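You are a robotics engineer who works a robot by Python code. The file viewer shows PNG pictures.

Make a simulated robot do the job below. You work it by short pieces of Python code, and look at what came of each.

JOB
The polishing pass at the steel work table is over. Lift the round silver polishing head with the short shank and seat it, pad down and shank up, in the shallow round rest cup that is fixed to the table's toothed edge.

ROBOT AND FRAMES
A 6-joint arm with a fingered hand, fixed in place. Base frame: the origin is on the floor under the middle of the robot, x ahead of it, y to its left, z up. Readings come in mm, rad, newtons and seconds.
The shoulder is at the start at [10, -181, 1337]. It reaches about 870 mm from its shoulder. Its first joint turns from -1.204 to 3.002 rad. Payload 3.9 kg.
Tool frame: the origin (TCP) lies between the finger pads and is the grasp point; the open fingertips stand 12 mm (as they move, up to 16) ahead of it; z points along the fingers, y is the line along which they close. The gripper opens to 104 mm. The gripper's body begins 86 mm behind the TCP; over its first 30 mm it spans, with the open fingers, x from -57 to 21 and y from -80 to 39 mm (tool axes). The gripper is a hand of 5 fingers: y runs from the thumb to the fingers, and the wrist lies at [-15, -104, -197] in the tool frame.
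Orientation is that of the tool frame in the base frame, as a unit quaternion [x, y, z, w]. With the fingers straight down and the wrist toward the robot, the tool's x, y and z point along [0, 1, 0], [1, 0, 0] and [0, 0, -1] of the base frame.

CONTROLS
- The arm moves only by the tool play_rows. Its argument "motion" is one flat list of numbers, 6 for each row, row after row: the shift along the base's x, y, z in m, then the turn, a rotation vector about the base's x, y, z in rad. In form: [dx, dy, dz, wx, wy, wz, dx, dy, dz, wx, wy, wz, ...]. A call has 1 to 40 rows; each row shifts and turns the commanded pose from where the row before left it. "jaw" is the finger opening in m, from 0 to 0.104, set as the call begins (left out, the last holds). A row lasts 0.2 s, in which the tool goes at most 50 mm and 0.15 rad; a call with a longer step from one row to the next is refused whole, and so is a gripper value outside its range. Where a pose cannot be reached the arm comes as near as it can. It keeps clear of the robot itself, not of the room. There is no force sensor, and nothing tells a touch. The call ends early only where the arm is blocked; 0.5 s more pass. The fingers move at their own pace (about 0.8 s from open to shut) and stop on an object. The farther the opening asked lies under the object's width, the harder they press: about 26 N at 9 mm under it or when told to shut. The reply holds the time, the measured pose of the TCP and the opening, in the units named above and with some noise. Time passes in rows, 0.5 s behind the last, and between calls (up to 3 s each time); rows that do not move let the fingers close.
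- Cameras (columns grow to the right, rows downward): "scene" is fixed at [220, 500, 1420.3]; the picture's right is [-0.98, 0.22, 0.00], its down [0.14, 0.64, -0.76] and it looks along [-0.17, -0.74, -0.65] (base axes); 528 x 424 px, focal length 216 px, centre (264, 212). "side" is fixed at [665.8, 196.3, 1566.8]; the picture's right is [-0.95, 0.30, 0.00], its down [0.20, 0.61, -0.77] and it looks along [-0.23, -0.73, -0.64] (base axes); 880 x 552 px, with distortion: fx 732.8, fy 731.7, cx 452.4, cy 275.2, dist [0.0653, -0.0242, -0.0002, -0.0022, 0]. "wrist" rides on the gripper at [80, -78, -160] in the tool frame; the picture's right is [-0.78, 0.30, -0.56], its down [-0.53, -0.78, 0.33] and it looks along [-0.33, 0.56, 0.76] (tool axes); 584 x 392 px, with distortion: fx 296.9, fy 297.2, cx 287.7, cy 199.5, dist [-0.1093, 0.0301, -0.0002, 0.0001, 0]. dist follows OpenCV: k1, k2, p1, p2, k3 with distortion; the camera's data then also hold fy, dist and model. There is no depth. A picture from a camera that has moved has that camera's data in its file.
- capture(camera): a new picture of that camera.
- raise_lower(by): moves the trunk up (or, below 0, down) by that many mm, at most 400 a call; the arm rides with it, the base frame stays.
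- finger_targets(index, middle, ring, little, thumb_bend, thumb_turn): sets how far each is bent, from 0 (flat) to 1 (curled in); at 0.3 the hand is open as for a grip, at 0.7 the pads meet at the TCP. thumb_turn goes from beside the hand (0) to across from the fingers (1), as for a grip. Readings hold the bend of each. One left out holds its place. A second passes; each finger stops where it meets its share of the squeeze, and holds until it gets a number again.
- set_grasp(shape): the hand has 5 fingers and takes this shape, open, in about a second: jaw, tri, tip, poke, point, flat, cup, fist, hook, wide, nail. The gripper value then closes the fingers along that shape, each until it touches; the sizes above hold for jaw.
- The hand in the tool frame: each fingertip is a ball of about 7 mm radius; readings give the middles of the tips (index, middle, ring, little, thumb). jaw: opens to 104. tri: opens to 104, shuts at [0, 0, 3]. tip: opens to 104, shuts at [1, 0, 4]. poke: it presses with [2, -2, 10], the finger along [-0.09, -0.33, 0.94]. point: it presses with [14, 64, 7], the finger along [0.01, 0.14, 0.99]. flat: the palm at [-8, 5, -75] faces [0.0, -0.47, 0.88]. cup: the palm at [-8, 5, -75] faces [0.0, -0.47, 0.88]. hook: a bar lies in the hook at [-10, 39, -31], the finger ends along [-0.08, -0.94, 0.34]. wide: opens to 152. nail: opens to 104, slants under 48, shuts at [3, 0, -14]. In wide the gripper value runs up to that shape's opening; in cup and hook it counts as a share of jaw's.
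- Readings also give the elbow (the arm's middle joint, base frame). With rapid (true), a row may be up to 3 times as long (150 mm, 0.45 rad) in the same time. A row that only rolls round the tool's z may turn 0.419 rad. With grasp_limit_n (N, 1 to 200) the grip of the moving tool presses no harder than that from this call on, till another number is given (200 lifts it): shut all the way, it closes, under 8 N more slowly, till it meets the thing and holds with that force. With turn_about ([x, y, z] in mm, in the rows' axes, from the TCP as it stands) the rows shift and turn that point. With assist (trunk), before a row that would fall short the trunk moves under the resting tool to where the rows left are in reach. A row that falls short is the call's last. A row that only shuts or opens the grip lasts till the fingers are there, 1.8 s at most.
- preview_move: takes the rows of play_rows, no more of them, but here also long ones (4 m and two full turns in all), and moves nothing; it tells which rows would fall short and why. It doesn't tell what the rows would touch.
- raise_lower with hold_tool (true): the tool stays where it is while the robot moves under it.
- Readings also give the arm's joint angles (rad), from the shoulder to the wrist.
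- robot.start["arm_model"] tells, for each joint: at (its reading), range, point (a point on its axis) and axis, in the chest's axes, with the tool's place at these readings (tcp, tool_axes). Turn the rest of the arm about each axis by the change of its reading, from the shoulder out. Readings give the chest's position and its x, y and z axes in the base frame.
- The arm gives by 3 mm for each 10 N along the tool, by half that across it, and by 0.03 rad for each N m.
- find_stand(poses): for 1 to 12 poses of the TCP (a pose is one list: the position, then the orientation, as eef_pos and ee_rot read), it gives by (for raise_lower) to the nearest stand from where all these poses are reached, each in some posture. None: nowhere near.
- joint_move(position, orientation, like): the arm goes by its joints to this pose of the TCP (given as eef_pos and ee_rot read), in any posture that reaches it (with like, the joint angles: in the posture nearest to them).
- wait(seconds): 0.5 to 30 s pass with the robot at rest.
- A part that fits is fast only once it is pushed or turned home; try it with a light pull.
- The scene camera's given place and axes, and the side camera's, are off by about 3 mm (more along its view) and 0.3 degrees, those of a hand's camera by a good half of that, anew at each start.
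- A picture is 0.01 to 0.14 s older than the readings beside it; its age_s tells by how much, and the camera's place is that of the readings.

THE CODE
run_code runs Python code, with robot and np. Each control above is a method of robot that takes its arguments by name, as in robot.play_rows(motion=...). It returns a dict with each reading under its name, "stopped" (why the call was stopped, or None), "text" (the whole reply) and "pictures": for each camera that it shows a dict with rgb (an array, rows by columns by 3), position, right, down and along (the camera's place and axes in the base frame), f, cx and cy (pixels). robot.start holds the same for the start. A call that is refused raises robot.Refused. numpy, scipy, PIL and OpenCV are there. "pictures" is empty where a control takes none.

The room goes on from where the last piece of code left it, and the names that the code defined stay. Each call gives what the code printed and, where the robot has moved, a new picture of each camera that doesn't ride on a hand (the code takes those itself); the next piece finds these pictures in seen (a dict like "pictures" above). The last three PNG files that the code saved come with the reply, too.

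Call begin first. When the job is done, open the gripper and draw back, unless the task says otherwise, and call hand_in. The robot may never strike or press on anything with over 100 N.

Request:
begin()

```text
The code runs in /workdir/runs/start0.
clock: 0.0
eef_pos: [505.6, -48.8, 1153.1]
ee_rot: [0.704, 0.71, -0.002, 0.002]
grip_width: 103.6
shape: jaw
bend: [0.3, 0.3, 0.3, 0.3, 0.3, 0.97]
fingertips: [[6.0, 58.6, 2.8], [-10.8, 58.6, 3.7], [-28.0, 58.7, -0.2], [-43.4, 56.9, -19.2], [-0.4, -58.7, 2.2]]
joint angles: [0.632, -0.258, 0.0, 2.023, 2.857, 1.99, 3.009]
elbow: [223.2, -94.9, 1096.2]
trunk travel left (down, up): [-440.0, 18.0]
chest position: [-27.5, -1.9, 1336.9]
chest axes: [[1.0, 0.0004, -0.0024], [-0.0004, 1.0, 0.0013], [0.0024, -0.0013, 1.0]]
at 0 s; pictures: scene, side
```

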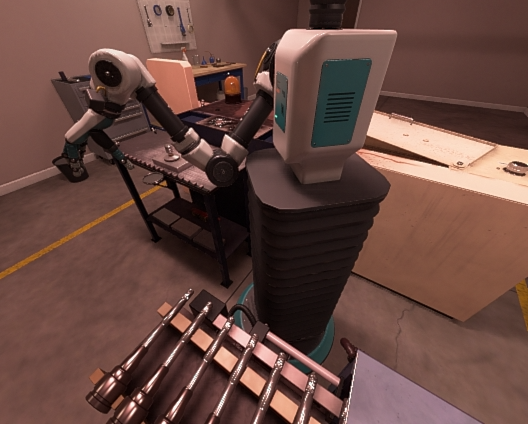

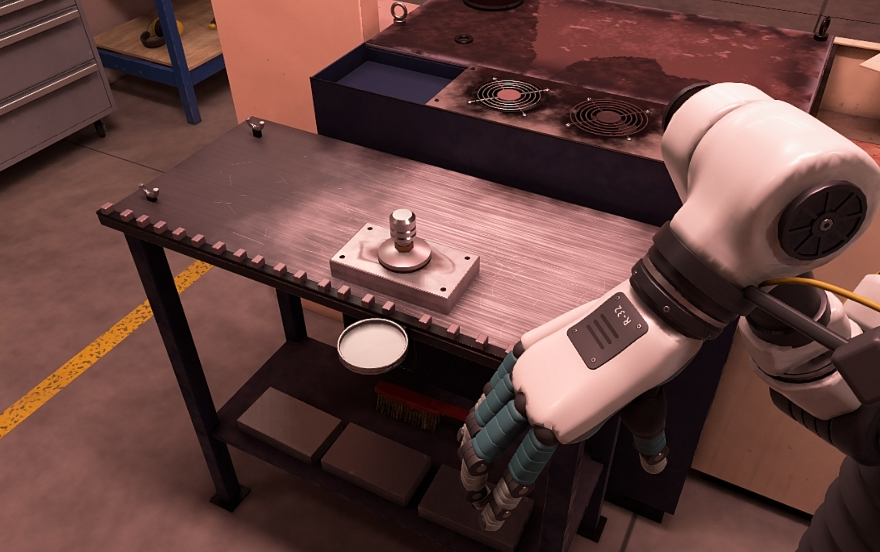

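```python
from PIL import Image
import numpy as np, cv2
print(robot.start.keys())
print(robot.start['arm_model'])
for k,v in robot.start['pictures'].items():
    print(k,{a:b for a,b in v.items() if a!='rgb'})
r=robot.capture(camera='wrist')
print(r.keys()); print(r['text'])
w=r['pictures']['wrist']
print({a:b for a,b in w.items() if a!='rgb'})
Image.fromarray(w['rgb']).resize((1168,784),Image.LANCZOS).save('w.png')
s=robot.start['pictures']['side']['rgb']
Image.fromarray(s[180:400,300:520]).resize((1100,1100),Image.BICUBIC).save('s.png')
s=robot.start['pictures']['scene']['rgb']
Image.fromarray(s[110:230,110:230]).resize((960,960),Image.BICUBIC).save('sc.png')
```

```text
dict_keys(['stopped', 'text', 'clock', 'eef_pos', 'ee_rot', 'grip_width', 'shape', 'bend', 'fingertips', 'joint angles', 'elbow', 'trunk travel left (down, up)', 'chest position', 'chest axes', 'pictures', 'arm_model'])
{'at': [0.63146, -0.25866, 0.0, 2.02301, 2.8578, 1.98968, 3.00877], 'range': [[-1.15192, 2.96706], [-0.40143, 2.56563], [0.0, 0.0], [0.03491, 2.51327], [-2.86234, 2.86234], [-2.00713, 2.00713], [-3.00197, 3.00197]], 'point': [[38.5, -109.9, 1.2], [38.5, -179.6, 1.3], [95.3, -154.3, -76.1], [251.8, -95.3, -239.2], [323.8, -99.1, -167.8], [427.8, -60.7, 16.5], [461.1, -60.7, -27.2]], 'axis': [[0.0, -1.0, 0.0013], [-0.8065, -0.0008, -0.5913], [0.0, 0.0, 0.0], [0.1512, -0.967, -0.205], [0.4757, -0.1106, 0.8726], [0.0974, 0.9926, 0.0727], [0.6052, -0.0011, -0.7961]], 'slides': [False, False, False, False, False, False, False], 'tcp': [533.0, -46.3, -180.4], 'tool_axes': [[-0.008, 0.9999, -0.0075], [1.0, 0.008, 0.0042], [0.0043, -0.0074, -1.0]]}
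scene {'position': array([ 220. ,  500. , 1420.3]), 'right': array([-0.976 ,  0.2179,  0.    ]), 'down': array([ 0.142 ,  0.6359, -0.7586]), 'along': array([-0.1653, -0.7404, -0.6516]), 'f': 216.0, 'cx': 264.0, 'cy': 212.0, 'age_s': 0.037}
wrist {'position': array([ 425.8,   30.6, 1313.8]), 'right': array([ 0.3016, -0.7708,  0.5612]), 'down': array([-0.7718, -0.5429, -0.3309]), 'along': array([ 0.5597, -0.3334, -0.7587]), 'f': 296.9, 'cx': 287.7, 'cy': 199.5, 'fy': 297.2, 'dist': array([-1.093e-01,  3.010e-02, -2.000e-04,  1.000e-04,  0.000e+00]), 'model': 'radial', 'age_s': 0.048}
side {'position': array([ 665.8,  196.3, 1566.8]), 'right': array([-0.9525,  0.3045,  0.    ]), 'down': array([ 0.1954,  0.6111, -0.7671]), 'along': array([-0.2336, -0.7306, -0.6416]), 'f': 732.8, 'cx': 452.4, 'cy': 275.2, 'fy': 731.7, 'dist': array([ 0.0653, -0.0242, -0.0002, -0.0022,  0.    ]), 'model': 'radial', 'age_s': 0.024}
dict_keys(['stopped', 'text', 'taken', 'pictures'])
taken
{'position': array([ 425.8,   30.6, 1313.8]), 'right': array([ 0.3016, -0.7708,  0.5612]), 'down': array([-0.7718, -0.5429, -0.3309]), 'along': array([ 0.5597, -0.3334, -0.7587]), 'f': 296.9, 'cx': 287.7, 'cy': 199.5, 'fy': 297.2, 'dist': array([-1.093e-01,  3.010e-02, -2.000e-04,  1.000e-04,  0.000e+00]), 'model': 'radial', 'age_s': 0.048}
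at 0 s; pictures: w.png, s.png, sc.png
```

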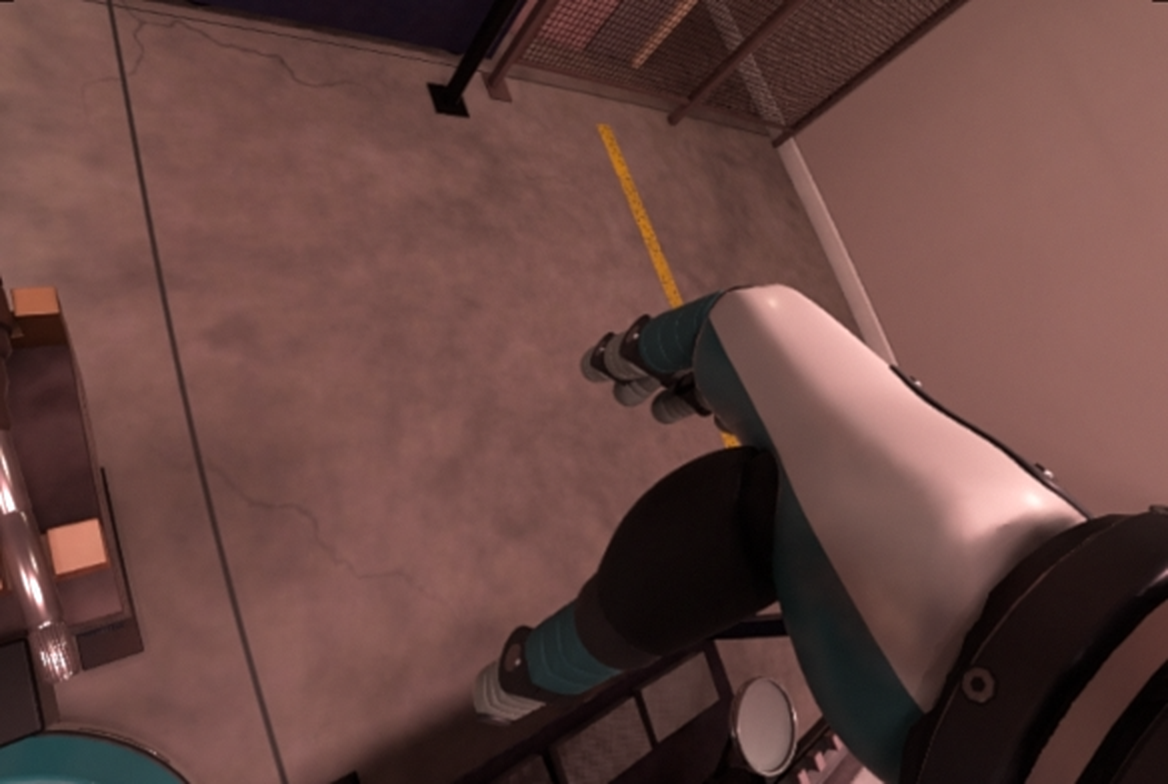

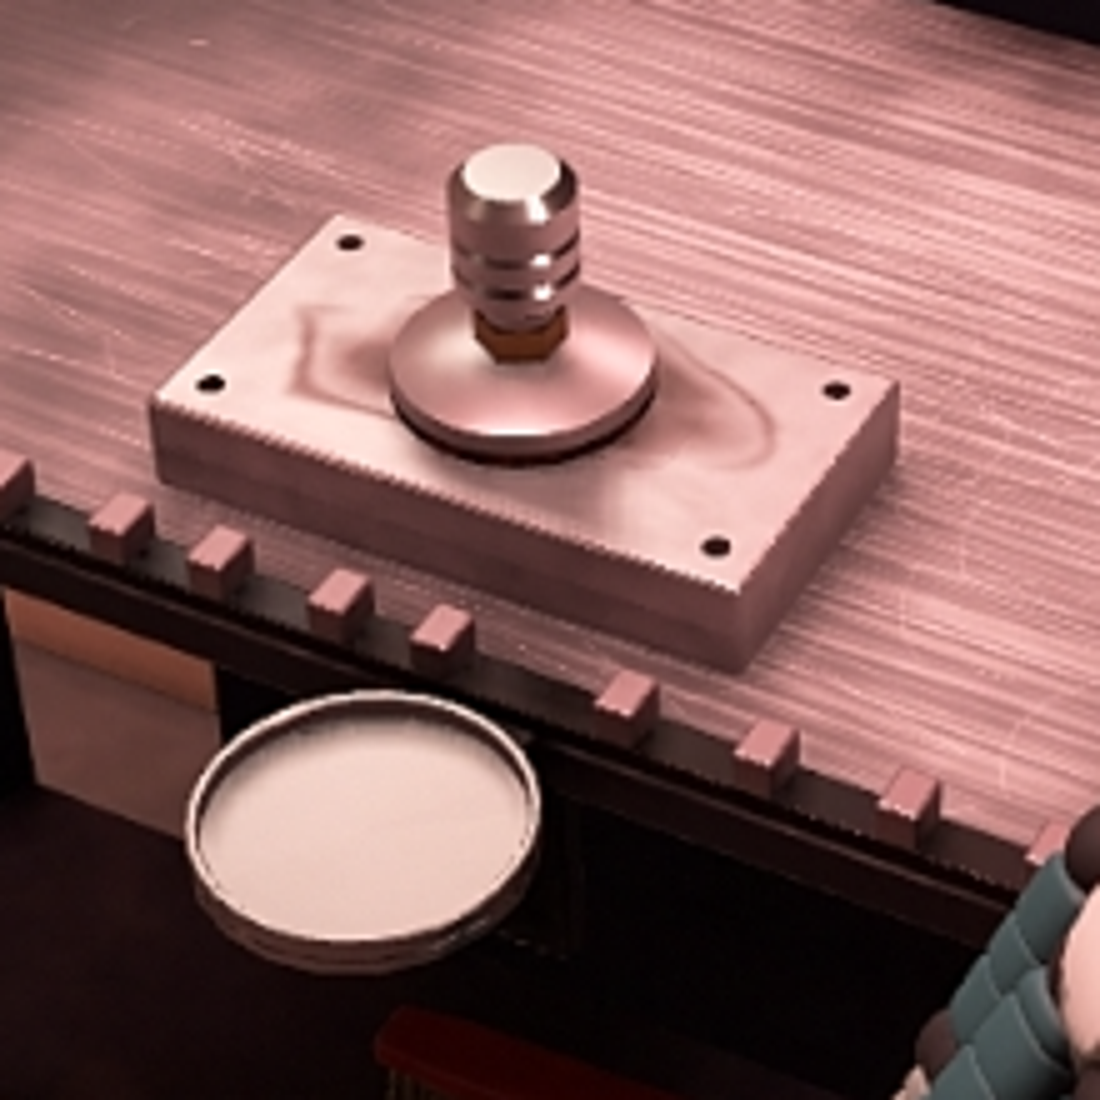

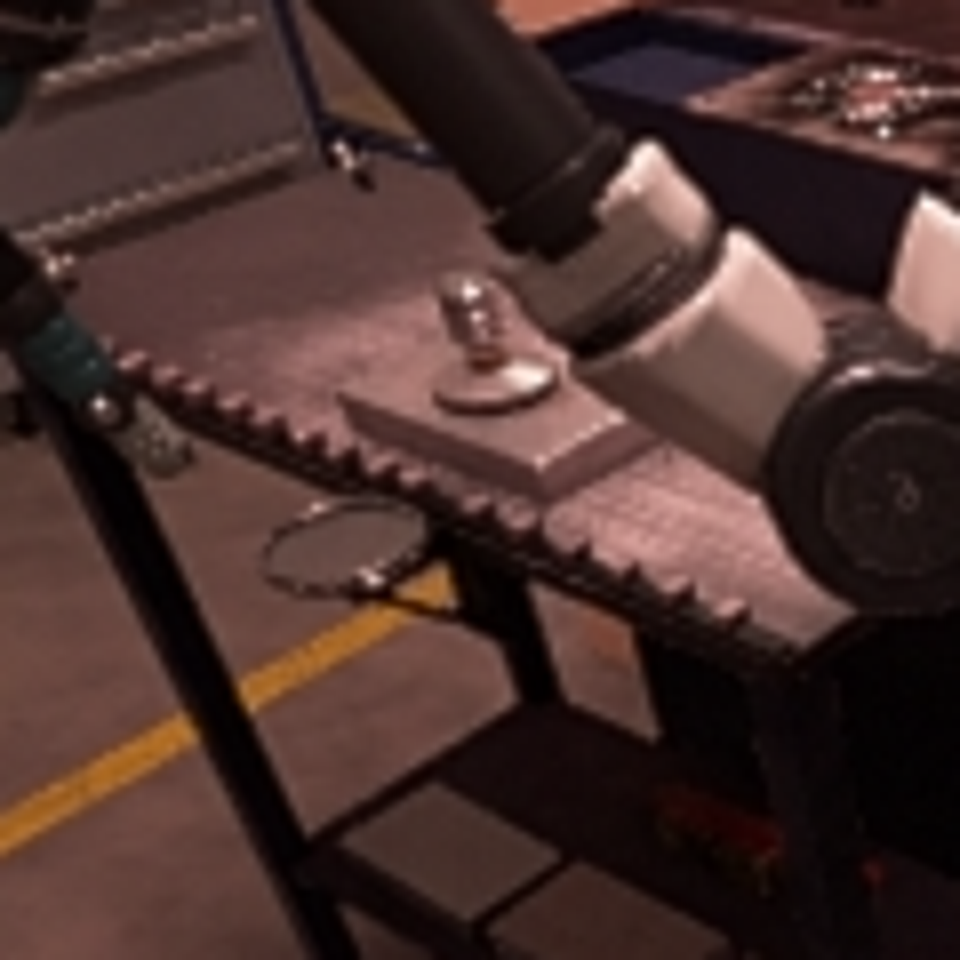

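```python
from scipy.spatial.transform import Rotation as Rot
np.set_printoptions(precision=2,suppress=True)
def KD(c):
    K=np.array([[c['f'],0,c['cx']],[0,c.get('fy',c['f']),c['cy']],[0,0,1.]])
    return K,np.array(c.get('dist',np.zeros(5)),float)
def ray(c,uv):
    K,D=KD(c)
    x,y=cv2.undistortPoints(np.array([[uv]],float),K,D)[0,0]
    d=x*np.array(c['right'])+y*np.array(c['down'])+np.array(c['along'])
    return np.array(c['position'],float),d/np.linalg.norm(d)
def proj(c,P):
    K,D=KD(c)
    P=np.atleast_2d(P)-c['position']
    Q=np.stack([P@c['right'],P@c['down'],P@c['along']],1)
    return cv2.projectPoints(Q,np.zeros(3),np.zeros(3),K,D)[0][:,0]
def tri(obs):
    A=np.zeros((3,3));b=np.zeros(3);R=[]
    for c,uv in obs:
        o,d=ray(c,uv);M=np.eye(3)-np.outer(d,d);A+=M;b+=M@o;R.append((o,M))
    p=np.linalg.solve(A,b)
    return p,[round(float(np.linalg.norm(M@(p-o))),1) for o,M in R]
def onz(c,uv,z):
    o,d=ray(c,uv);return o+d*(z-o[2])/d[2]
S0=robot.start['pictures']['side'];C0=robot.start['pictures']['scene'];W0=w
fs=lambda X,Y:(300+X/5-.5,180+Y/5-.5)
fc=lambda X,Y:(110+X/8-.5,110+Y/8-.5)
print('top',tri([(S0,fs(512,172)),(C0,fc(465,290))]))
print('disc',tri([(S0,fs(524,360)),(C0,fc(495,380))]))
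print('cup',tri([(S0,fs(363,815)),(C0,fc(345,548))]))
print('cup3',tri([(S0,fs(363,815)),(C0,fc(345,548)),(W0,(765/2-.5,726/2-.5))]))
print('blk',tri([(S0,fs(740,590)),(C0,fc(541,470))]))
print('blk bottom',tri([(S0,fs(738,672)),(C0,fc(545,503))]))
print('blk2',tri([(S0,fs(152,400)),(C0,fc(338,394))]))
```

```text
top (array([ 471.69, -652.04,  954.63]), [1.8, 1.8])
disc (array([ 470.84, -648.85,  890.81]), [0.6, 0.6])
cup (array([ 554.53, -510.05,  856.18]), [0.0, 0.0])
cup3 (array([ 555.07, -509.12,  856.85]), [0.5, 0.8, 1.2])
blk (array([ 436.45, -543.98,  877.16]), [0.2, 0.2])
blk bottom (array([ 439.23, -534.72,  857.01]), [1.8, 1.8])
blk2 (array([ 578.53, -679.81,  877.6 ]), [0.3, 0.3])
at 0 s; pictures: none, as the robot has not moved
```

```python
for n,p,z in [('cupL',(186,830),856),('cupR',(541,800),856),('cupT',(380,689),856),('cupB',(350,945),856),('inL',(197,830),856),('inR',(531,800),856),
 ('discL',(388,368),888),('discR',(659,355),888),('discB',(520,437),888),('discB2',(520,466),877),('shL',(446,195),949),('shR',(580,188),949),('topL',(463,173),954),('topR',(560,170),954),
 ('b1',(152,400),877),('b2',(740,590),877),('b3',(898,380),877),('b4',(335,215),877),('t1',(440,625),865),('t2',(625,692),865),('t0',(120,512),865)]:
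    print(n,onz(S0,fs(*p),z))
def Rz(a): return Rot.from_euler('z',a,degrees=True)
R0=Rot.from_matrix(np.array([[0,1,0],[1,0,0],[0,0,-1.]]).T)
for yaw in [0,-30,-45,-60,-90,-120]:
    q=(Rz(yaw)*R0).as_quat()
    try:
        print(yaw,robot.find_stand(poses=[[471,-650,930,*q],[471,-650,1020,*q],[555,-510,900,*q],[555,-510,1020,*q]])['text'])
    except robot.Refused as e: print(e)
```

```text
cupL [ 601.2  -519.34  856.  ]
cupR [ 506.96 -501.02  856.  ]
cupT [ 538.73 -557.74  856.  ]
cupB [ 568.4  -464.51  856.  ]
inL [ 598.38 -518.43  856.  ]
inR [ 509.56 -501.85  856.  ]
discL [ 510.21 -660.1   888.  ]
discR [ 431.22 -641.56  888.  ]
discB [ 481.   -616.49  888.  ]
discB2 [ 481.47 -616.58  877.  ]
shL [ 489.6  -657.15  949.  ]
shR [ 451.76 -648.79  949.  ]
topL [ 483.7  -659.39  954.  ]
topR [ 456.6  -652.36  954.  ]
b1 [ 578.61 -680.23  877.  ]
b2 [ 436.26 -544.37  877.  ]
b3 [ 361.89 -621.26  877.  ]
b4 [ 505.56 -756.62  877.  ]
t1 [ 518.06 -568.97  865.  ]
t2 [ 475.65 -526.15  865.  ]
t0 [ 595.69 -645.94  865.  ]
0 by: -200.0
-30 by: -200.0
-45 by: -200.0
-60 by: -200.0
-90 by: -200.0
-120 by: None
at 0 s; pictures: scene, side
```

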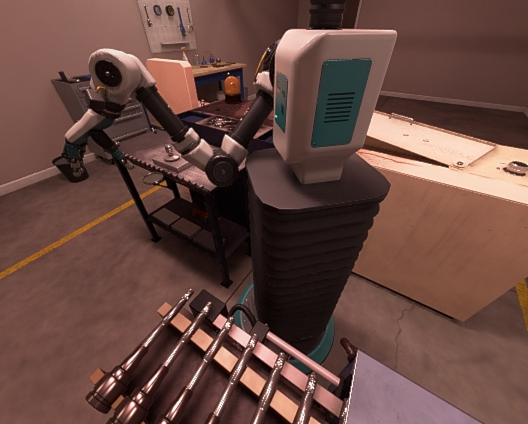

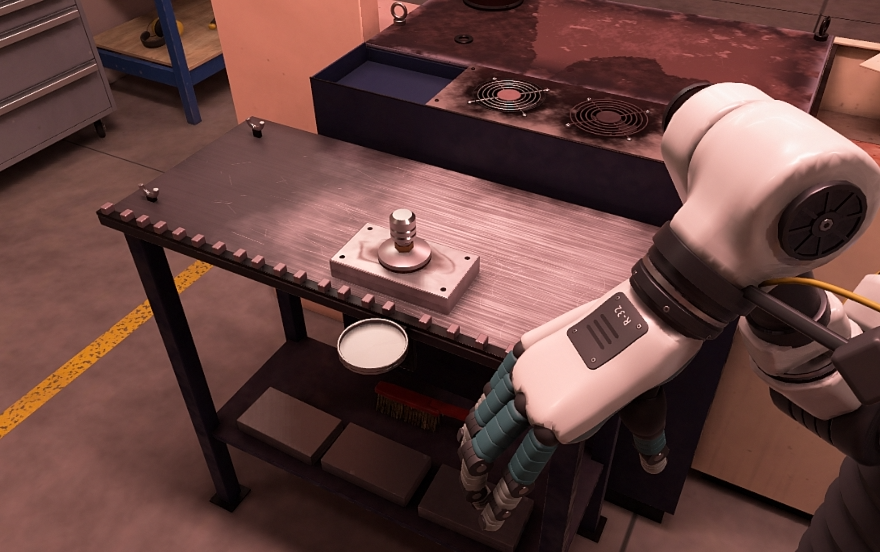

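```python
from scipy.optimize import least_squares
AM=robot.start['arm_model']
at=np.array(AM['at']);rng=np.array(AM['range']);PT=np.array(AM['point']);AX=np.array(AM['axis'])
TA=np.array(AM['tool_axes']).T
def fk(q,chest,CA=np.eye(3)):
    R=np.eye(3);t=np.zeros(3);pts=[]
    for i in range(7):
        pts.append(R@PT[i]+t)
        if i==2: continue
        Ri=Rot.from_rotvec(AX[i]/np.linalg.norm(AX[i])*(q[i]-at[i])).as_matrix()
        t=t+R@(PT[i]-Ri@PT[i]);R=R@Ri
    p=R@np.array(AM['tcp'])+t
    return CA@p+chest,CA@R@TA,np.array(pts)@CA.T+chest
ch0=np.array(robot.start['chest position'])
print(fk(at,ch0))
idx=[0,1,3,4,5,6]
def ik(p,R,chest,n=25,seed=0):
    g=np.random.default_rng(seed);sols=[]
    def f(x):
        q=np.zeros(7);q[idx]=x
        pp,RR,_=fk(q,chest)
        return np.r_[(pp-p)/200,Rot.from_matrix(RR@R.as_matrix().T).as_rotvec()]
    for k in range(n):
        x0=g.uniform(rng[idx,0],rng[idx,1])
        s=least_squares(f,x0,bounds=(rng[idx,0],rng[idx,1]),max_nfev=60)
        if s.cost<1e-7 and not any(np.abs(s.x-z).max()<.05 for z in sols): sols.append(s.x)
    out=[]
    for x in sols:
        q=np.zeros(7);q[idx]=x;out.append(q)
    return out
for dz in [-120,-200]:
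  for yaw in [-20,-45]:
    for p in [[471,-650,930],[555,-510,900],[471,-650,1030]]:
        ch=ch0+[0,0,dz]
        for q in ik(np.array(p),Rz(yaw)*R0,ch,n=10):
            print(dz,yaw,p,q,'elbow',fk(q,ch)[2][3])
print('table',[onz(S0,uv,852) for uv in [(97,213),(247,118),(655,225),(510,362)]], onz(C0,fc(800,660),852))
print('cab',tri([(S0,(311,78)),(C0,fc(535,45))]),tri([(S0,(427,104)),(C0,fc(690,103))]))
```

```text
(array([ 505.5,  -48.2, 1156.5]), array([[-0.01,  1.  ,  0.  ],
       [ 1.  ,  0.01, -0.01],
       [-0.01,  0.  , -1.  ]]), array([[  11. , -111.8, 1338.1],
       [  11. , -181.5, 1338.2],
       [  67.8, -156.2, 1260.8],
       [ 224.3,  -97.2, 1097.7],
       [ 296.3, -101. , 1169.1],
       [ 400.3,  -62.6, 1353.4],
       [ 433.6,  -62.6, 1309.7]]))
-120 -20 [471, -650, 930] [ 0.46  1.13  0.    0.87 -2.    1.05  2.82] elbow [ 101.65 -480.38 1104.65]
-120 -20 [471, -650, 930] [ 0.39  1.04  0.    1.27  0.9  -1.15  0.09] elbow [ 102.42 -466.64 1074.04]
-120 -20 [471, -650, 930] [-0.91  2.14  0.    1.22  2.49 -0.25 -0.1 ] elbow [ 168.98 -461.   1304.04]
-120 -20 [555, -510, 900] [ 0.54  0.62  0.    1.36  0.43 -1.31  0.21] elbow [ 175.48 -374.7  1003.57]
-120 -20 [471, -650, 1030] [ 0.66  1.19  0.    0.93 -2.09  1.27  2.87] elbow [ 110.56 -488.66 1139.55]
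-120 -20 [471, -650, 1030] [ 0.58  1.09  0.    1.32  0.91 -1.38  0.09] elbow [ 118.93 -475.85 1107.96]
-120 -20 [471, -650, 1030] [-0.51  2.01  0.    1.35  1.95 -0.52  0.24] elbow [ 105.57 -481.5  1325.45]
-120 -45 [471, -650, 930] [-0.93  2.04  0.    1.01 -1.    0.39 -2.69] elbow [ 149.58 -475.99 1285.41]
-120 -45 [471, -650, 930] [ 0.41  0.93  0.    1.32  0.52 -1.28  0.59] elbow [ 116.29 -447.96 1049.81]
-120 -45 [471, -650, 930] [-0.85  2.02  0.    1.42  1.16 -0.42  1.45] elbow [ 138.14 -479.84 1290.83]
-120 -45 [555, -510, 900] [-1.11  2.45  0.    1.1  -1.12  0.35 -2.11] elbow [ 252.07 -393.65 1303.79]
-120 -45 [555, -510, 900] [ 0.59  0.5   0.    1.32  0.06 -1.41  0.62] elbow [ 197.21 -340.7   993.64]
-120 -45 [471, -650, 1030] [ 0.6   0.99  0.    1.37  0.54 -1.5   0.53] elbow [ 138.77 -457.7  1084.67]
-120 -45 [471, -650, 1030] [-0.6   2.01  0.    1.04 -1.19  0.65 -2.68] elbow [ 115.8  -480.24 1319.28]
-120 -45 [471, -650, 1030] [-0.51  1.98  0.    1.48  1.37 -0.68  1.12] elbow [ 101.79 -484.58 1319.9 ]
-200 -20 [471, -650, 930] [ 0.61  1.18  0.    0.92 -2.06  1.22  2.87] elbow [ 106.61 -488.24 1053.26]
-200 -20 [471, -650, 930] [ 0.52  1.1   0.    1.32  0.92 -1.32  0.1 ] elbow [ 112.35 -476.04 1022.37]
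-200 -20 [471, -650, 930] [-0.57  2.01  0.    1.35  1.95 -0.47  0.25] elbow [ 111.74 -481.3  1240.27]
-200 -20 [555, -510, 900] [ 0.66  0.66  0.    1.44  0.46 -1.5   0.22] elbow [ 194.69 -385.44  950.83]
-200 -20 [471, -650, 1030] [ 0.96  1.16  0.    0.9  -2.27  1.48  2.82] elbow [ 137.32 -484.43 1086.08]
-200 -20 [471, -650, 1030] [ 0.89  1.02  0.    1.25  0.77 -1.61 -0.01] elbow [ 163.35 -464.3  1053.  ]
-200 -20 [471, -650, 1030] [-0.38  2.08  0.    1.29  2.06 -0.69  0.15] elbow [  98.59 -470.64 1276.66]
-200 -45 [471, -650, 930] [-0.65  2.01  0.    1.04 -1.17  0.6  -2.67] elbow [ 120.79 -480.45 1233.16]
-200 -45 [471, -650, 930] [ 0.55  0.99  0.    1.37  0.55 -1.45  0.55] elbow [ 131.4  -457.79  998.15]
-200 -45 [471, -650, 930] [-0.56  1.98  0.    1.48  1.33 -0.64  1.17] elbow [ 106.52 -485.13 1233.73]
-200 -45 [555, -510, 900] [-0.9   2.41  0.    1.17 -1.13  0.49 -2.2 ] elbow [ 221.75 -402.9  1268.63]
-200 -45 [555, -510, 900] [ 0.71  0.53  0.    1.39  0.08 -1.59  0.56] elbow [ 219.69 -349.2   941.3 ]
-200 -45 [555, -510, 900] [-0.85  2.4   0.    1.59  1.25 -0.5   1.78] elbow [ 213.87 -405.04 1277.2 ]
-200 -45 [471, -650, 1030] [ 0.88  0.93  0.    1.31  0.43 -1.68  0.38] elbow [ 182.58 -446.86 1035.3 ]
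-200 -45 [471, -650, 1030] [-0.45  2.06  0.    1.   -1.16  0.82 -2.75] elbow [ 105.69 -473.54 1265.45]
-200 -45 [471, -650, 1030] [-0.37  2.06  0.    1.45  1.56 -0.81  0.96] elbow [  94.71 -473.3  1273.45]
table [array([ 918.58, -951.03,  852.  ]), array([  649.6 , -1216.38,   852.  ]), array([  47.76, -638.91,  852.  ]), array([ 387.42, -422.6 ,  852.  ])] [ 286.29 -335.07  852.  ]
cab (array([  496.5 , -1275.38,   908.64]), [17.8, 17.8]) (array([ 337.23, -978.36,  953.95]), [2.5, 2.5])
at 0 s; pictures: none, as the robot has not moved
```

```python
st=robot.start
def cur(): return np.array(st['eef_pos'],float),Rot.from_quat(st['ee_rot'])
def rows_to(p,R,step=40,astep=0.12,frm=None):
    p0,Rr=frm if frm is not None else cur()
    d=np.array(p,float)-p0;w=(R*Rr.inv()).as_rotvec()
    n=max(1,int(np.ceil(max(np.linalg.norm(d)/step,np.linalg.norm(w)/astep))))
    return [float(x) for x in np.tile(np.r_[d/1000/n,w/n],n)]
RG=Rz(-45)*R0
print(robot.preview_move(motion=rows_to([500,-450,1150],RG))['text'])
for p in [[500,-450,1150],[480,-350,1150],[500,-500,1120]]:
    for q in ik(np.array(p),RG,ch0,n=12): print(p,q,fk(q,ch0)[2][3])
```

```text
would fall short: row 1, 2, 3, 4, 5, 6, 7, 8, 9, 10, 11 (row 1: joint 4, 5, 6 at its end (1 is at the shoulder); short by 25.0 mm and 0.052 rad; another posture of the arm reaches the last pose; with assist the robot looks for a place from which the rows are in reach)
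fingertips at the last pose, as now bent (base frame): [[544.0, -486.0, 1148.0], [533.0, -499.0, 1147.0], [521.0, -511.0, 1151.0], [509.0, -520.0, 1170.0], [457.0, -408.0, 1149.0]]
[500, -450, 1150] [-0.58  2.39  0.    1.54 -1.49  0.66 -1.85] [ 168.88 -406.39 1525.13]
[500, -450, 1150] [ 0.62  0.53  0.    1.78  0.09 -1.91  0.64] [ 202.13 -348.96 1124.03]
[500, -450, 1150] [-0.54  2.29  0.    1.96  1.12 -0.78  1.86] [ 148.51 -430.26 1510.4 ]
[480, -350, 1150] [-0.53  2.54  0.    2.18  1.09 -0.77  2.21] [ 175.22 -368.81 1558.18]
[500, -500, 1120] [-0.65  2.29  0.    1.43 -1.49  0.6  -1.97] [ 166.72 -430.92 1493.08]
[500, -500, 1120] [ 0.54  0.67  0.    1.7   0.23 -1.74  0.68] [ 170.22 -386.94 1131.11]
[500, -500, 1120] [-0.61  2.18  0.    1.84  1.06 -0.73  1.77] [ 143.34 -453.19 1476.46]
at 0 s; pictures: scene, side
```

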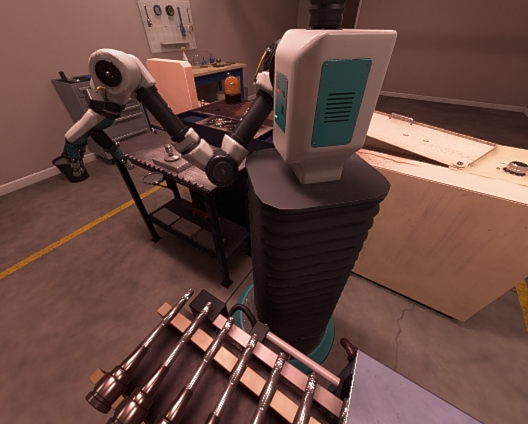

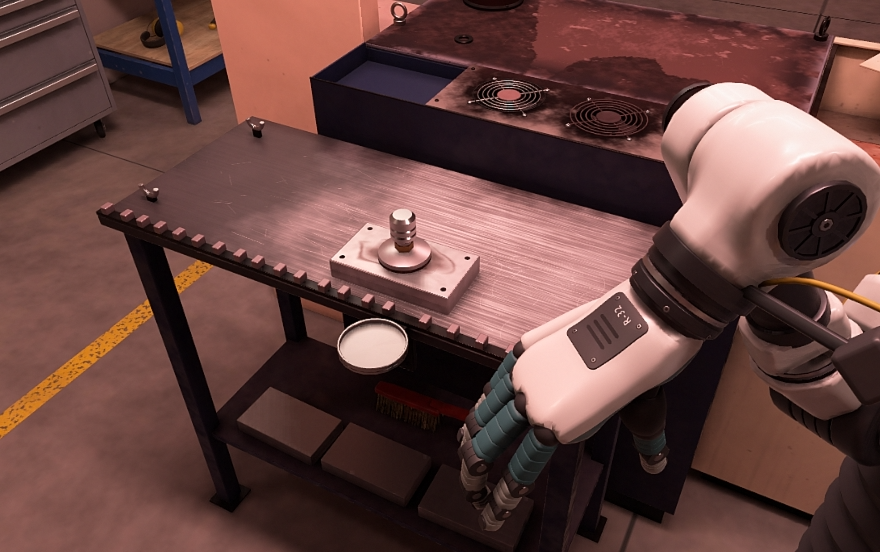

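```python
for tgt in [[510,-470,1140],[560,-380,1150]]:
  sols=ik(np.array(tgt),RG,ch0,n=25)
  for q1 in sols:
    print(tgt,q1)
    if q1[0]>0:
      for s in np.linspace(0,1,11):
        p,R,pts=fk(at+(q1-at)*s,ch0);print('   ',p,'elbow',pts[3],'wrist',pts[6])
```

```text
[510, -470, 1140] [-0.64  2.37  0.    1.46 -1.44  0.62 -1.93]
[510, -470, 1140] [ 0.63  0.56  0.    1.71  0.12 -1.83  0.63]
    [ 505.5  -48.2 1156.5] elbow [ 224.3  -97.2 1097.7] wrist [ 433.6  -62.6 1309.7]
    [ 576.24 -163.37 1185.41] elbow [ 227.61 -123.65 1092.89] wrist [ 469.25 -104.44 1303.43]
    [ 601.28 -269.09 1258.51] elbow [ 229.62 -150.49 1089.83] wrist [ 491.66 -148.61 1306.59]
    [ 593.57 -324.4  1356.18] elbow [ 230.33 -177.54 1088.56] wrist [ 503.51 -186.33 1315.26]
    [ 579.95 -314.15 1441.4 ] elbow [ 229.73 -204.61 1089.07] wrist [ 510.02 -214.76 1322.75]
    [ 584.47 -258.92 1476.81] elbow [ 227.83 -231.53 1091.37] wrist [ 515.3  -237.77 1323.13]
    [ 612.5  -204.97 1444.44] elbow [ 224.64 -258.11 1095.44] wrist [ 519.71 -263.07 1314.58]
    [ 645.87 -198.46 1356.67] elbow [ 220.2  -284.18 1101.27] wrist [ 519.58 -297.19 1300.54]
    [ 652.95 -258.36 1250.78] elbow [ 214.52 -309.56 1108.8 ] wrist [ 509.42 -341.14 1288.13]
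    [ 608.27 -364.77 1169.7 ] elbow [ 207.65 -334.09 1117.99] wrist [ 485.51 -388.95 1284.56]
    [ 510. -470. 1140.] elbow [ 199.63 -357.59 1128.79] wrist [ 448.95 -430.12 1293.4 ]
[510, -470, 1140] [-0.59  2.29  0.    1.88  1.13 -0.72  1.82]
[560, -380, 1150] [ 0.79  0.22  0.    1.57 -0.23 -1.85  0.54]
    [ 505.5  -48.2 1156.5] elbow [ 224.3  -97.2 1097.7] wrist [ 433.6  -62.6 1309.7]
    [ 578.52 -155.41 1190.96] elbow [ 230.33 -112.72 1098.18] wrist [ 471.95  -96.14 1309.19]
    [ 604.78 -254.05 1268.42] elbow [ 235.93 -128.4  1099.39] wrist [ 497.23 -131.98 1317.2 ]
    [ 598.14 -302.21 1369.94] elbow [ 241.07 -144.21 1101.3 ] wrist [ 512.32 -161.23 1329.88]
    [ 587.41 -284.17 1458.98] elbow [ 245.71 -160.1  1103.9 ] wrist [ 522.75 -180.96 1340.6 ]
    [ 598.15 -220.73 1498.06] elbow [ 249.83 -176.04 1107.18] wrist [ 532.86 -195.07 1343.38]
    [ 635.43 -158.76 1468.58] elbow [ 253.4  -191.99 1111.09] wrist [ 542.98 -211.3  1336.15]
    [ 678.8  -144.33 1381.9 ] elbow [ 256.38 -207.92 1115.63] wrist [ 549.11 -236.2  1321.99]
    [ 693.89 -195.23 1274.26] elbow [ 258.75 -223.78 1120.77] wrist [ 545.44 -270.68 1307.68]
    [ 654.26 -289.86 1188.  ] elbow [ 260.48 -239.55 1126.47] wrist [ 528.21 -308.76 1300.25]
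    [ 560. -380. 1150.] elbow [ 261.56 -255.19 1132.69] wrist [ 498.95 -340.12 1303.4 ]
at 0 s; pictures: none, as the robot has not moved
```

```python
try:
    st=robot.joint_move(position=[510,-470,1140],orientation=[float(x) for x in RG.as_quat()],like=[0.63,0.56,0,1.71,0.12,-1.83,0.63])
    print(st['text'])
except robot.Refused as e: print('refused',e)
```

```text
clock: 10.8
eef_pos: [510.2, -469.2, 1139.8]
ee_rot: [0.924, 0.382, 0.003, -0.001]
grip_width: 103.8
shape: jaw
bend: [0.3, 0.3, 0.3, 0.3, 0.3, 0.97]
fingertips: [[6.0, 58.6, 2.8], [-10.8, 58.6, 3.7], [-28.0, 58.7, -0.2], [-43.4, 56.9, -19.2], [-0.4, -58.7, 2.2]]
joint angles: [0.632, 0.553, 0.0, 1.721, 0.112, -1.845, 0.634]
elbow: [199.9, -355.7, 1128.3]
trunk travel left (down, up): [-440.0, 18.0]
chest position: [-27.6, -4.2, 1336.0]
chest axes: [[1.0, 0.0, -0.0024], [0.0, 1.0, 0.0033], [0.0024, -0.0033, 1.0]]
at 11 s; pictures: scene, side
```

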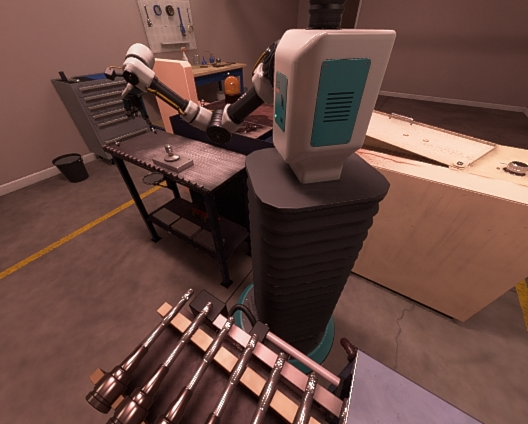

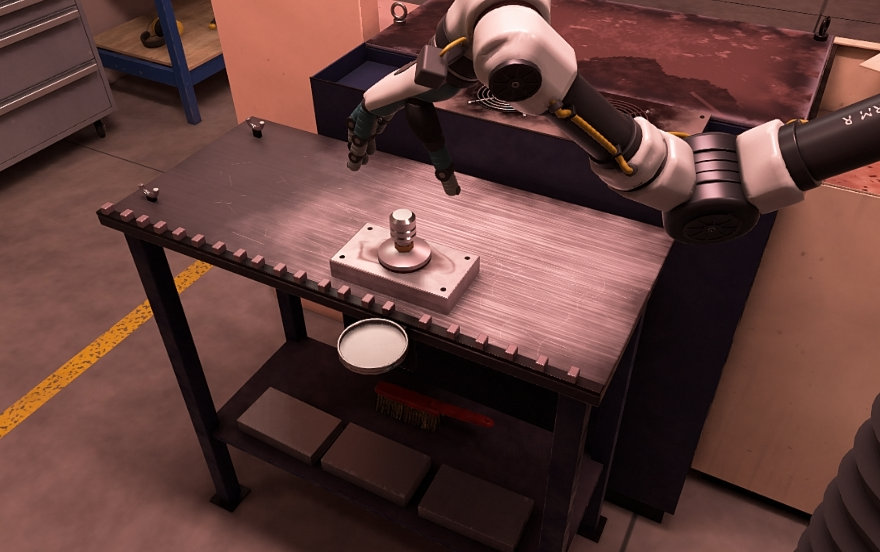

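```python
for dz in [0,-50,-90]:
    for p in [[471,-650,925],[555,-510,890]]:
        for q in ik(np.array(p),RG,ch0+[0,0,dz],n=10):
            if q[0]>0: print(dz,p,q,fk(q,ch0+[0,0,dz])[2][3])
st=robot.raise_lower(by=-90);print(st['text'])
st=robot.set_grasp(shape='tri');print(st['text'])
def wcap(name='w.png',k=2):
    w=robot.capture(camera='wrist')['pictures']['wrist']
    Image.fromarray(w['rgb']).resize((584*k,392*k),Image.BICUBIC).save(name);return w
W1=wcap()
```

```text
0 [471, -650, 925] [ 0.38  0.76  0.    1.06  0.39 -0.99  0.53] [ 128.16 -410.46 1127.74]
0 [471, -650, 925] [ 0.41  0.95  0.    0.81 -2.45  0.86 -2.89] [ 116.46 -450.44 1173.9 ]
0 [555, -510, 890] [ 0.53  0.41  0.    1.   -0.03 -1.04  0.67] [ 189.35 -315.27 1091.74]
-50 [471, -650, 925] [ 0.37  0.84  0.    1.19  0.44 -1.11  0.57] [ 118.58 -427.53 1092.39]
-50 [555, -510, 890] [ 0.53  0.45  0.    1.16  0.01 -1.19  0.65] [ 187.19 -326.09 1046.34]
-90 [471, -650, 925] [ 0.38  0.89  0.    1.27  0.48 -1.2   0.58] [ 115.63 -439.44 1066.64]
-90 [555, -510, 890] [ 0.55  0.48  0.    1.25  0.04 -1.3   0.64] [ 190.41 -333.95 1013.65]
clock: 12.5
eef_pos: [508.7, -469.4, 1050.3]
ee_rot: [0.924, 0.382, 0.0, -0.001]
grip_width: 103.8
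shape: jaw
bend: [0.3, 0.3, 0.3, 0.3, 0.3, 0.97]
fingertips: [[6.0, 58.6, 2.8], [-10.8, 58.6, 3.7], [-28.0, 58.7, -0.2], [-43.4, 56.9, -19.2], [-0.4, -58.7, 2.2]]
joint angles: [0.644, 0.578, 0.0, 1.759, 0.138, -1.868, 0.649]
elbow: [202.0, -362.4, 1037.2]
trunk travel left (down, up): [-350.0, 108.0]
chest position: [-20.1, -3.9, 1247.4]
chest axes: [[0.9995, 0.0001, -0.0329], [0.0, 1.0, 0.0032], [0.0329, -0.0032, 0.9995]]
clock: 13.4
eef_pos: [509.3, -470.1, 1050.6]
ee_rot: [0.925, 0.381, 0.001, -0.002]
grip_width: 101.9
shape: tri
bend: [0.31, 0.3, 0.93, 0.93, 0.3, 0.97]
fingertips: [[8.4, 58.5, 1.6], [-8.9, 59.8, 4.4], [-25.5, -6.9, -52.6], [-36.9, -9.1, -57.0], [-0.4, -58.7, 2.2]]
joint angles: [0.644, 0.576, 0.0, 1.758, 0.138, -1.866, 0.649]
elbow: [202.0, -362.4, 1037.2]
trunk travel left (down, up): [-350.0, 108.0]
chest position: [-20.0, -4.1, 1247.5]
chest axes: [[0.9995, 0.0001, -0.0329], [0.0, 1.0, 0.0034], [0.0329, -0.0034, 0.9995]]
at 13 s; pictures: scene, side, w.png
```

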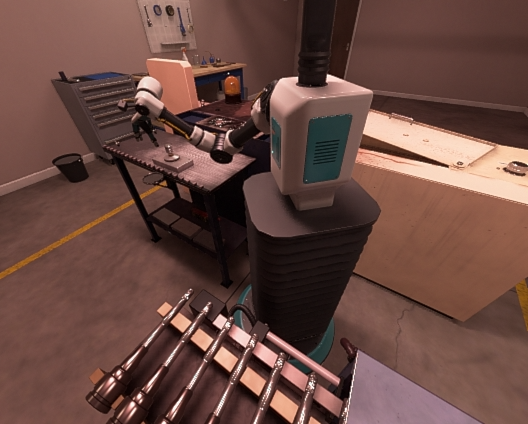

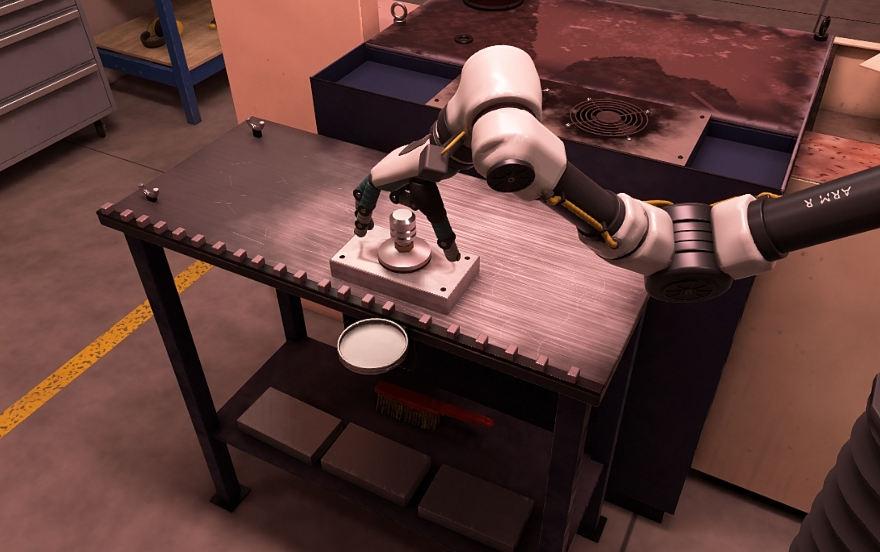

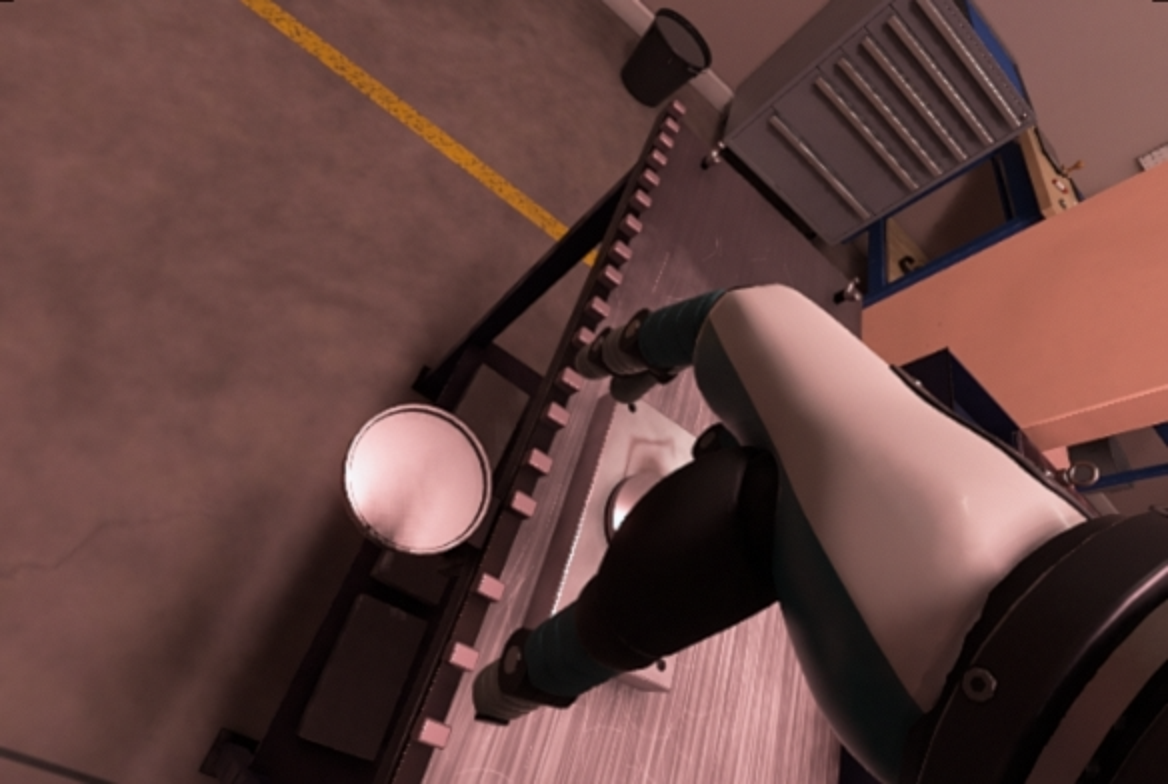

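```python
cmd=[np.array([509.3,-470.1,1050.6]),RG]
def go(p,R=None,step=30,**kw):
    global st
    R=RG if R is None else R
    m=rows_to(p,R,step=step,frm=(cmd[0],cmd[1]))
    st=robot.play_rows(motion=m,**kw)
    cmd[0]=np.array(p,float);cmd[1]=R
    print('pos',st['eef_pos'],'rot err',(Rot.from_quat(st['ee_rot'])*R.inv()).as_rotvec()*1000,'grip',st['grip_width'],'stopped',st['stopped'],'elbow',st['elbow'])
    return st
go([555,-510,970]);robot.wait(seconds=0.5);W2=wcap('w2.png')
go([555,-510,1030]);go([471,-650,1020]);robot.wait(seconds=0.5);W3=wcap('w3.png')
```

```text
pos [556.2, -509.0, 968.3] rot err [ 4.78  4.15 -3.2 ] grip 101.9 stopped None elbow [207.1, -351.9, 1030.6]
pos [555.3, -508.7, 1029.9] rot err [1.85 0.77 0.49] grip 101.9 stopped None elbow [229.1, -353.9, 1053.3]
pos [470.8, -648.7, 1019.7] rot err [ 4.46 -0.32  0.49] grip 101.9 stopped None elbow [116.7, -466.7, 1104.5]
at 18 s; pictures: scene, side, w2.png, w3.png
```

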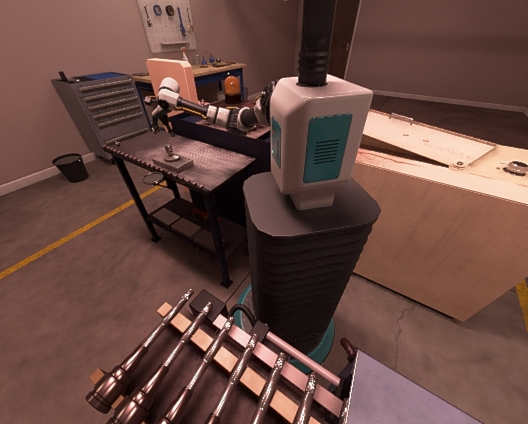

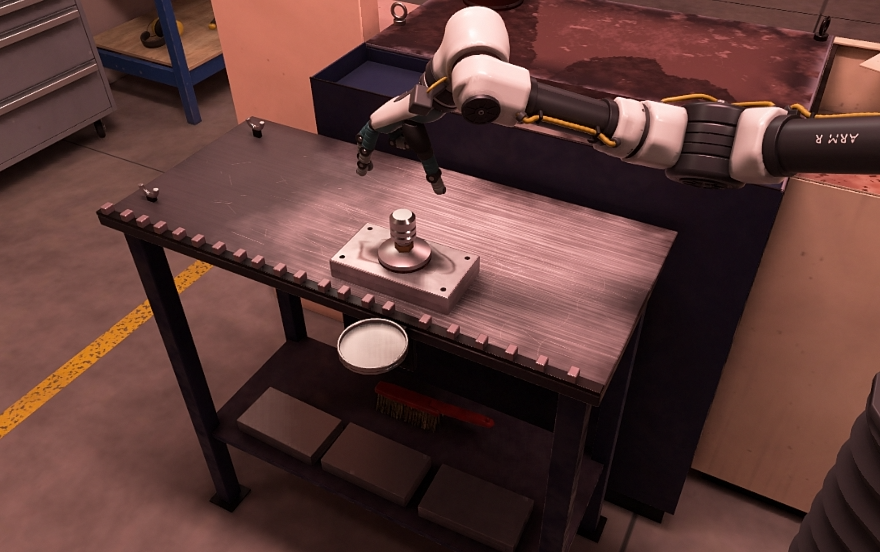

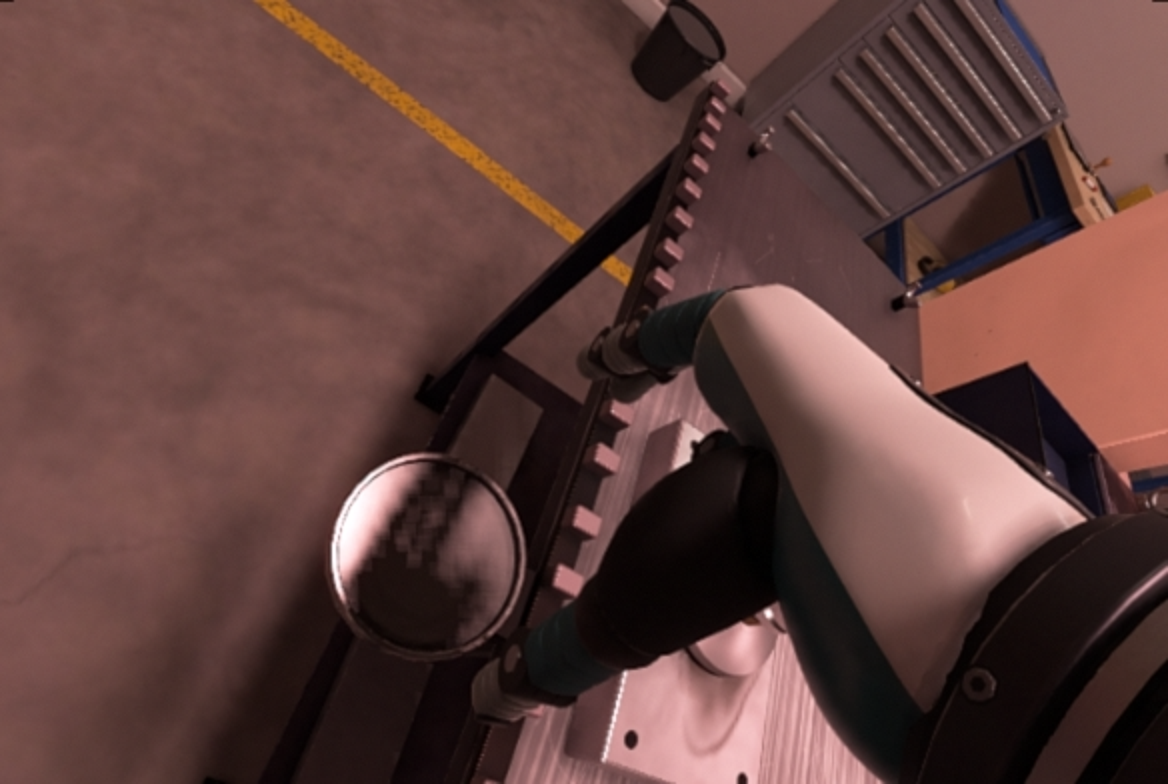

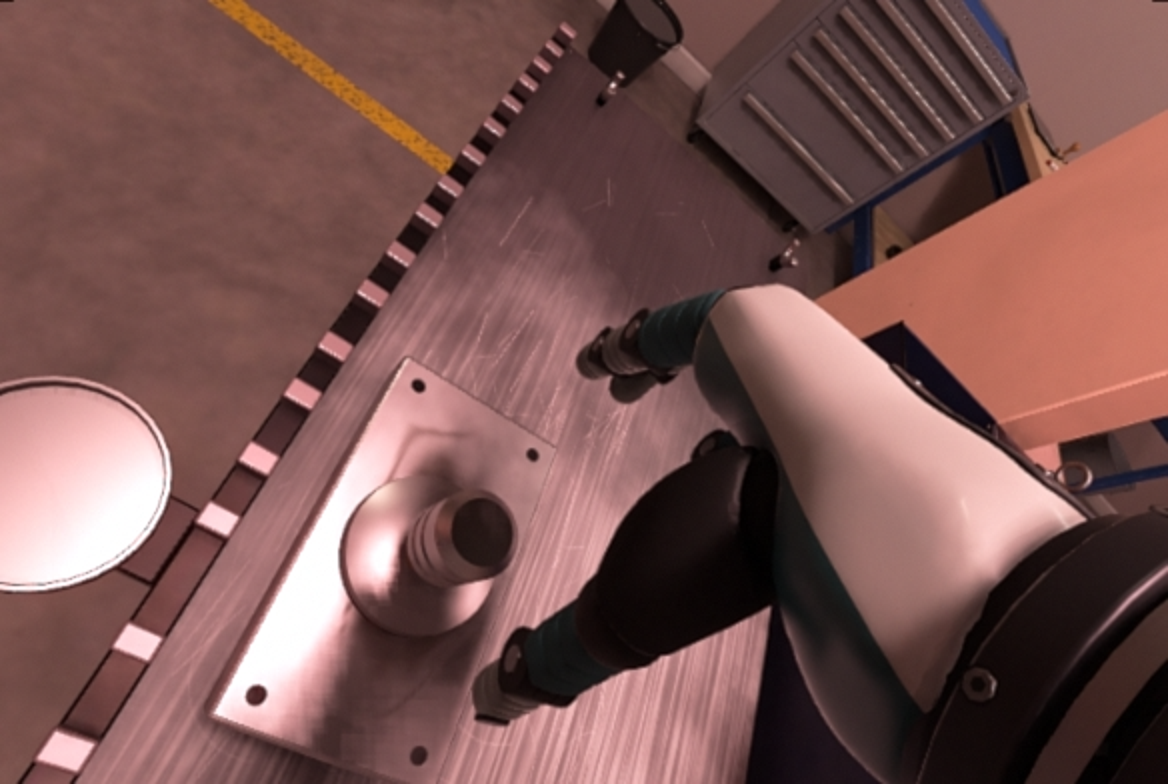

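```python
fw=lambda X,Y:(X/2-.5,Y/2-.5)
print('top',tri([(S0,fs(512,172)),(W3,fw(482,532))]),tri([(S0,fs(512,172)),(W3,fw(482,532)),(C0,fc(465,290))]))
for n,ps,pw in [('h1',(210,384),(418,385)),('h2',(349,242),(532,454)),('h3',(716,546),(256,694)),('h4',(836,390),(418,755))]:
    print(n,tri([(S0,fs(*ps)),(W3,fw(*pw))]))
def circ(P):
    P=np.array(P)[:,:2];A=np.c_[2*P,np.ones(len(P))];s=np.linalg.lstsq(A,(P**2).sum(1),rcond=None)[0]
    r=np.sqrt(s[2]+s[0]**2+s[1]**2);return s[:2],round(r,1),round(np.std(np.linalg.norm(P-s[:2],axis=1)),2)
for z in [850,853,856,859]:
    print(z,'S',circ([onz(S0,fs(*p),z) for p in [(186,830),(541,800),(380,689),(350,945)]]),
      'W1',circ([onz(W1,fw(*p),z) for p in [(343,478),(492,482),(415,404),(420,555)]]),
      'W2',circ([onz(W2,fw(*p),z) for p in [(330,555),(527,558),(425,453),(430,661)]]),
      'W3',circ([onz(W3,fw(*p),z) for p in [(55,376),(172,475),(25,592),(130,405),(120,562)]]))
print('disc',circ([onz(W3,fw(*p),888) for p in [(340,552),(420,636),(405,477),(480,608),(360,608),(360,503)]]))
```

```text
top (array([ 472.7 , -650.48,  958.27]), [1.4, 1.4]) (array([ 472.5 , -652.94,  954.23]), [2.4, 1.5, 1.6])
h1 (array([ 562.24, -680.07,  880.28]), [1.6, 1.6])
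h2 (array([ 506.74, -737.14,  880.97]), [1.7, 1.7])
h3 (array([ 439.21, -562.97,  878.65]), [1.5, 1.5])
h4 (array([ 383.16, -621.09,  877.89]), [1.4, 1.4])
850 S (array([ 552.93, -517.2 ]), np.float64(48.9), np.float64(0.46)) W1 (array([ 556.92, -513.75]), np.float64(50.0), np.float64(0.21)) W2 (array([ 556.5 , -513.32]), np.float64(50.3), np.float64(0.19)) W3 (array([ 559.81, -506.16]), np.float64(49.0), np.float64(0.87))
853 S (array([ 553.4 , -514.22]), np.float64(48.7), np.float64(0.45)) W1 (array([ 556.54, -512.47]), np.float64(49.6), np.float64(0.21)) W2 (array([ 556.51, -512.1 ]), np.float64(49.8), np.float64(0.19)) W3 (array([ 559.02, -506.45]), np.float64(48.6), np.float64(0.86))
856 S (array([ 553.88, -511.23]), np.float64(48.5), np.float64(0.45)) W1 (array([ 556.15, -511.19]), np.float64(49.2), np.float64(0.21)) W2 (array([ 556.52, -510.88]), np.float64(49.2), np.float64(0.18)) W3 (array([ 558.24, -506.75]), np.float64(48.1), np.float64(0.86))
859 S (array([ 554.35, -508.25]), np.float64(48.3), np.float64(0.45)) W1 (array([ 555.77, -509.91]), np.float64(48.7), np.float64(0.21)) W2 (array([ 556.52, -509.66]), np.float64(48.7), np.float64(0.18)) W3 (array([ 557.46, -507.04]), np.float64(47.7), np.float64(0.85))
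disc (array([ 473.97, -651.73]), np.float64(40.5), np.float64(0.56))
at 18 s; pictures: none, as the robot has not moved
```

```python
def scrop(name='s.png',box=(300,150,520,400),k=4):
    s=robot.capture(camera='side')['pictures']['side']
    im=Image.fromarray(s['rgb']).crop(box);im.resize((im.width*k,im.height*k),Image.BICUBIC).save(name);return s
go([473,-651.5,975],step=15,jaw=0.08);st=robot.wait(seconds=0.5);print(st['text'])
W4=wcap('w4.png');S4=scrop()
```

```text
pos [473.6, -651.4, 973.4] rot err [ 4.46 -0.32 -1.36] grip 78.2 stopped None elbow [115.0, -458.4, 1087.4]
clock: 20.1
eef_pos: [473.6, -651.5, 973.7]
ee_rot: [0.924, 0.382, 0.001, -0.002]
grip_width: 78.4
shape: tri
bend: [0.4, 0.39, 0.95, 0.96, 0.4, 0.99]
fingertips: [[9.1, 46.8, 3.8], [-9.3, 47.2, 4.2], [-24.3, -6.6, -54.8], [-35.9, -8.0, -60.7], [-0.3, -47.8, 2.8]]
joint angles: [0.417, 0.984, 0.0, 1.388, 0.559, -1.321, 0.623]
elbow: [116.4, -457.1, 1088.2]
trunk travel left (down, up): [-350.0, 108.0]
chest position: [-21.1, -5.8, 1245.2]
chest axes: [[0.9995, 0.0001, -0.0325], [0.0, 1.0, 0.0043], [0.0325, -0.0043, 0.9995]]
at 20 s; pictures: scene, side, w4.png, s.png
```

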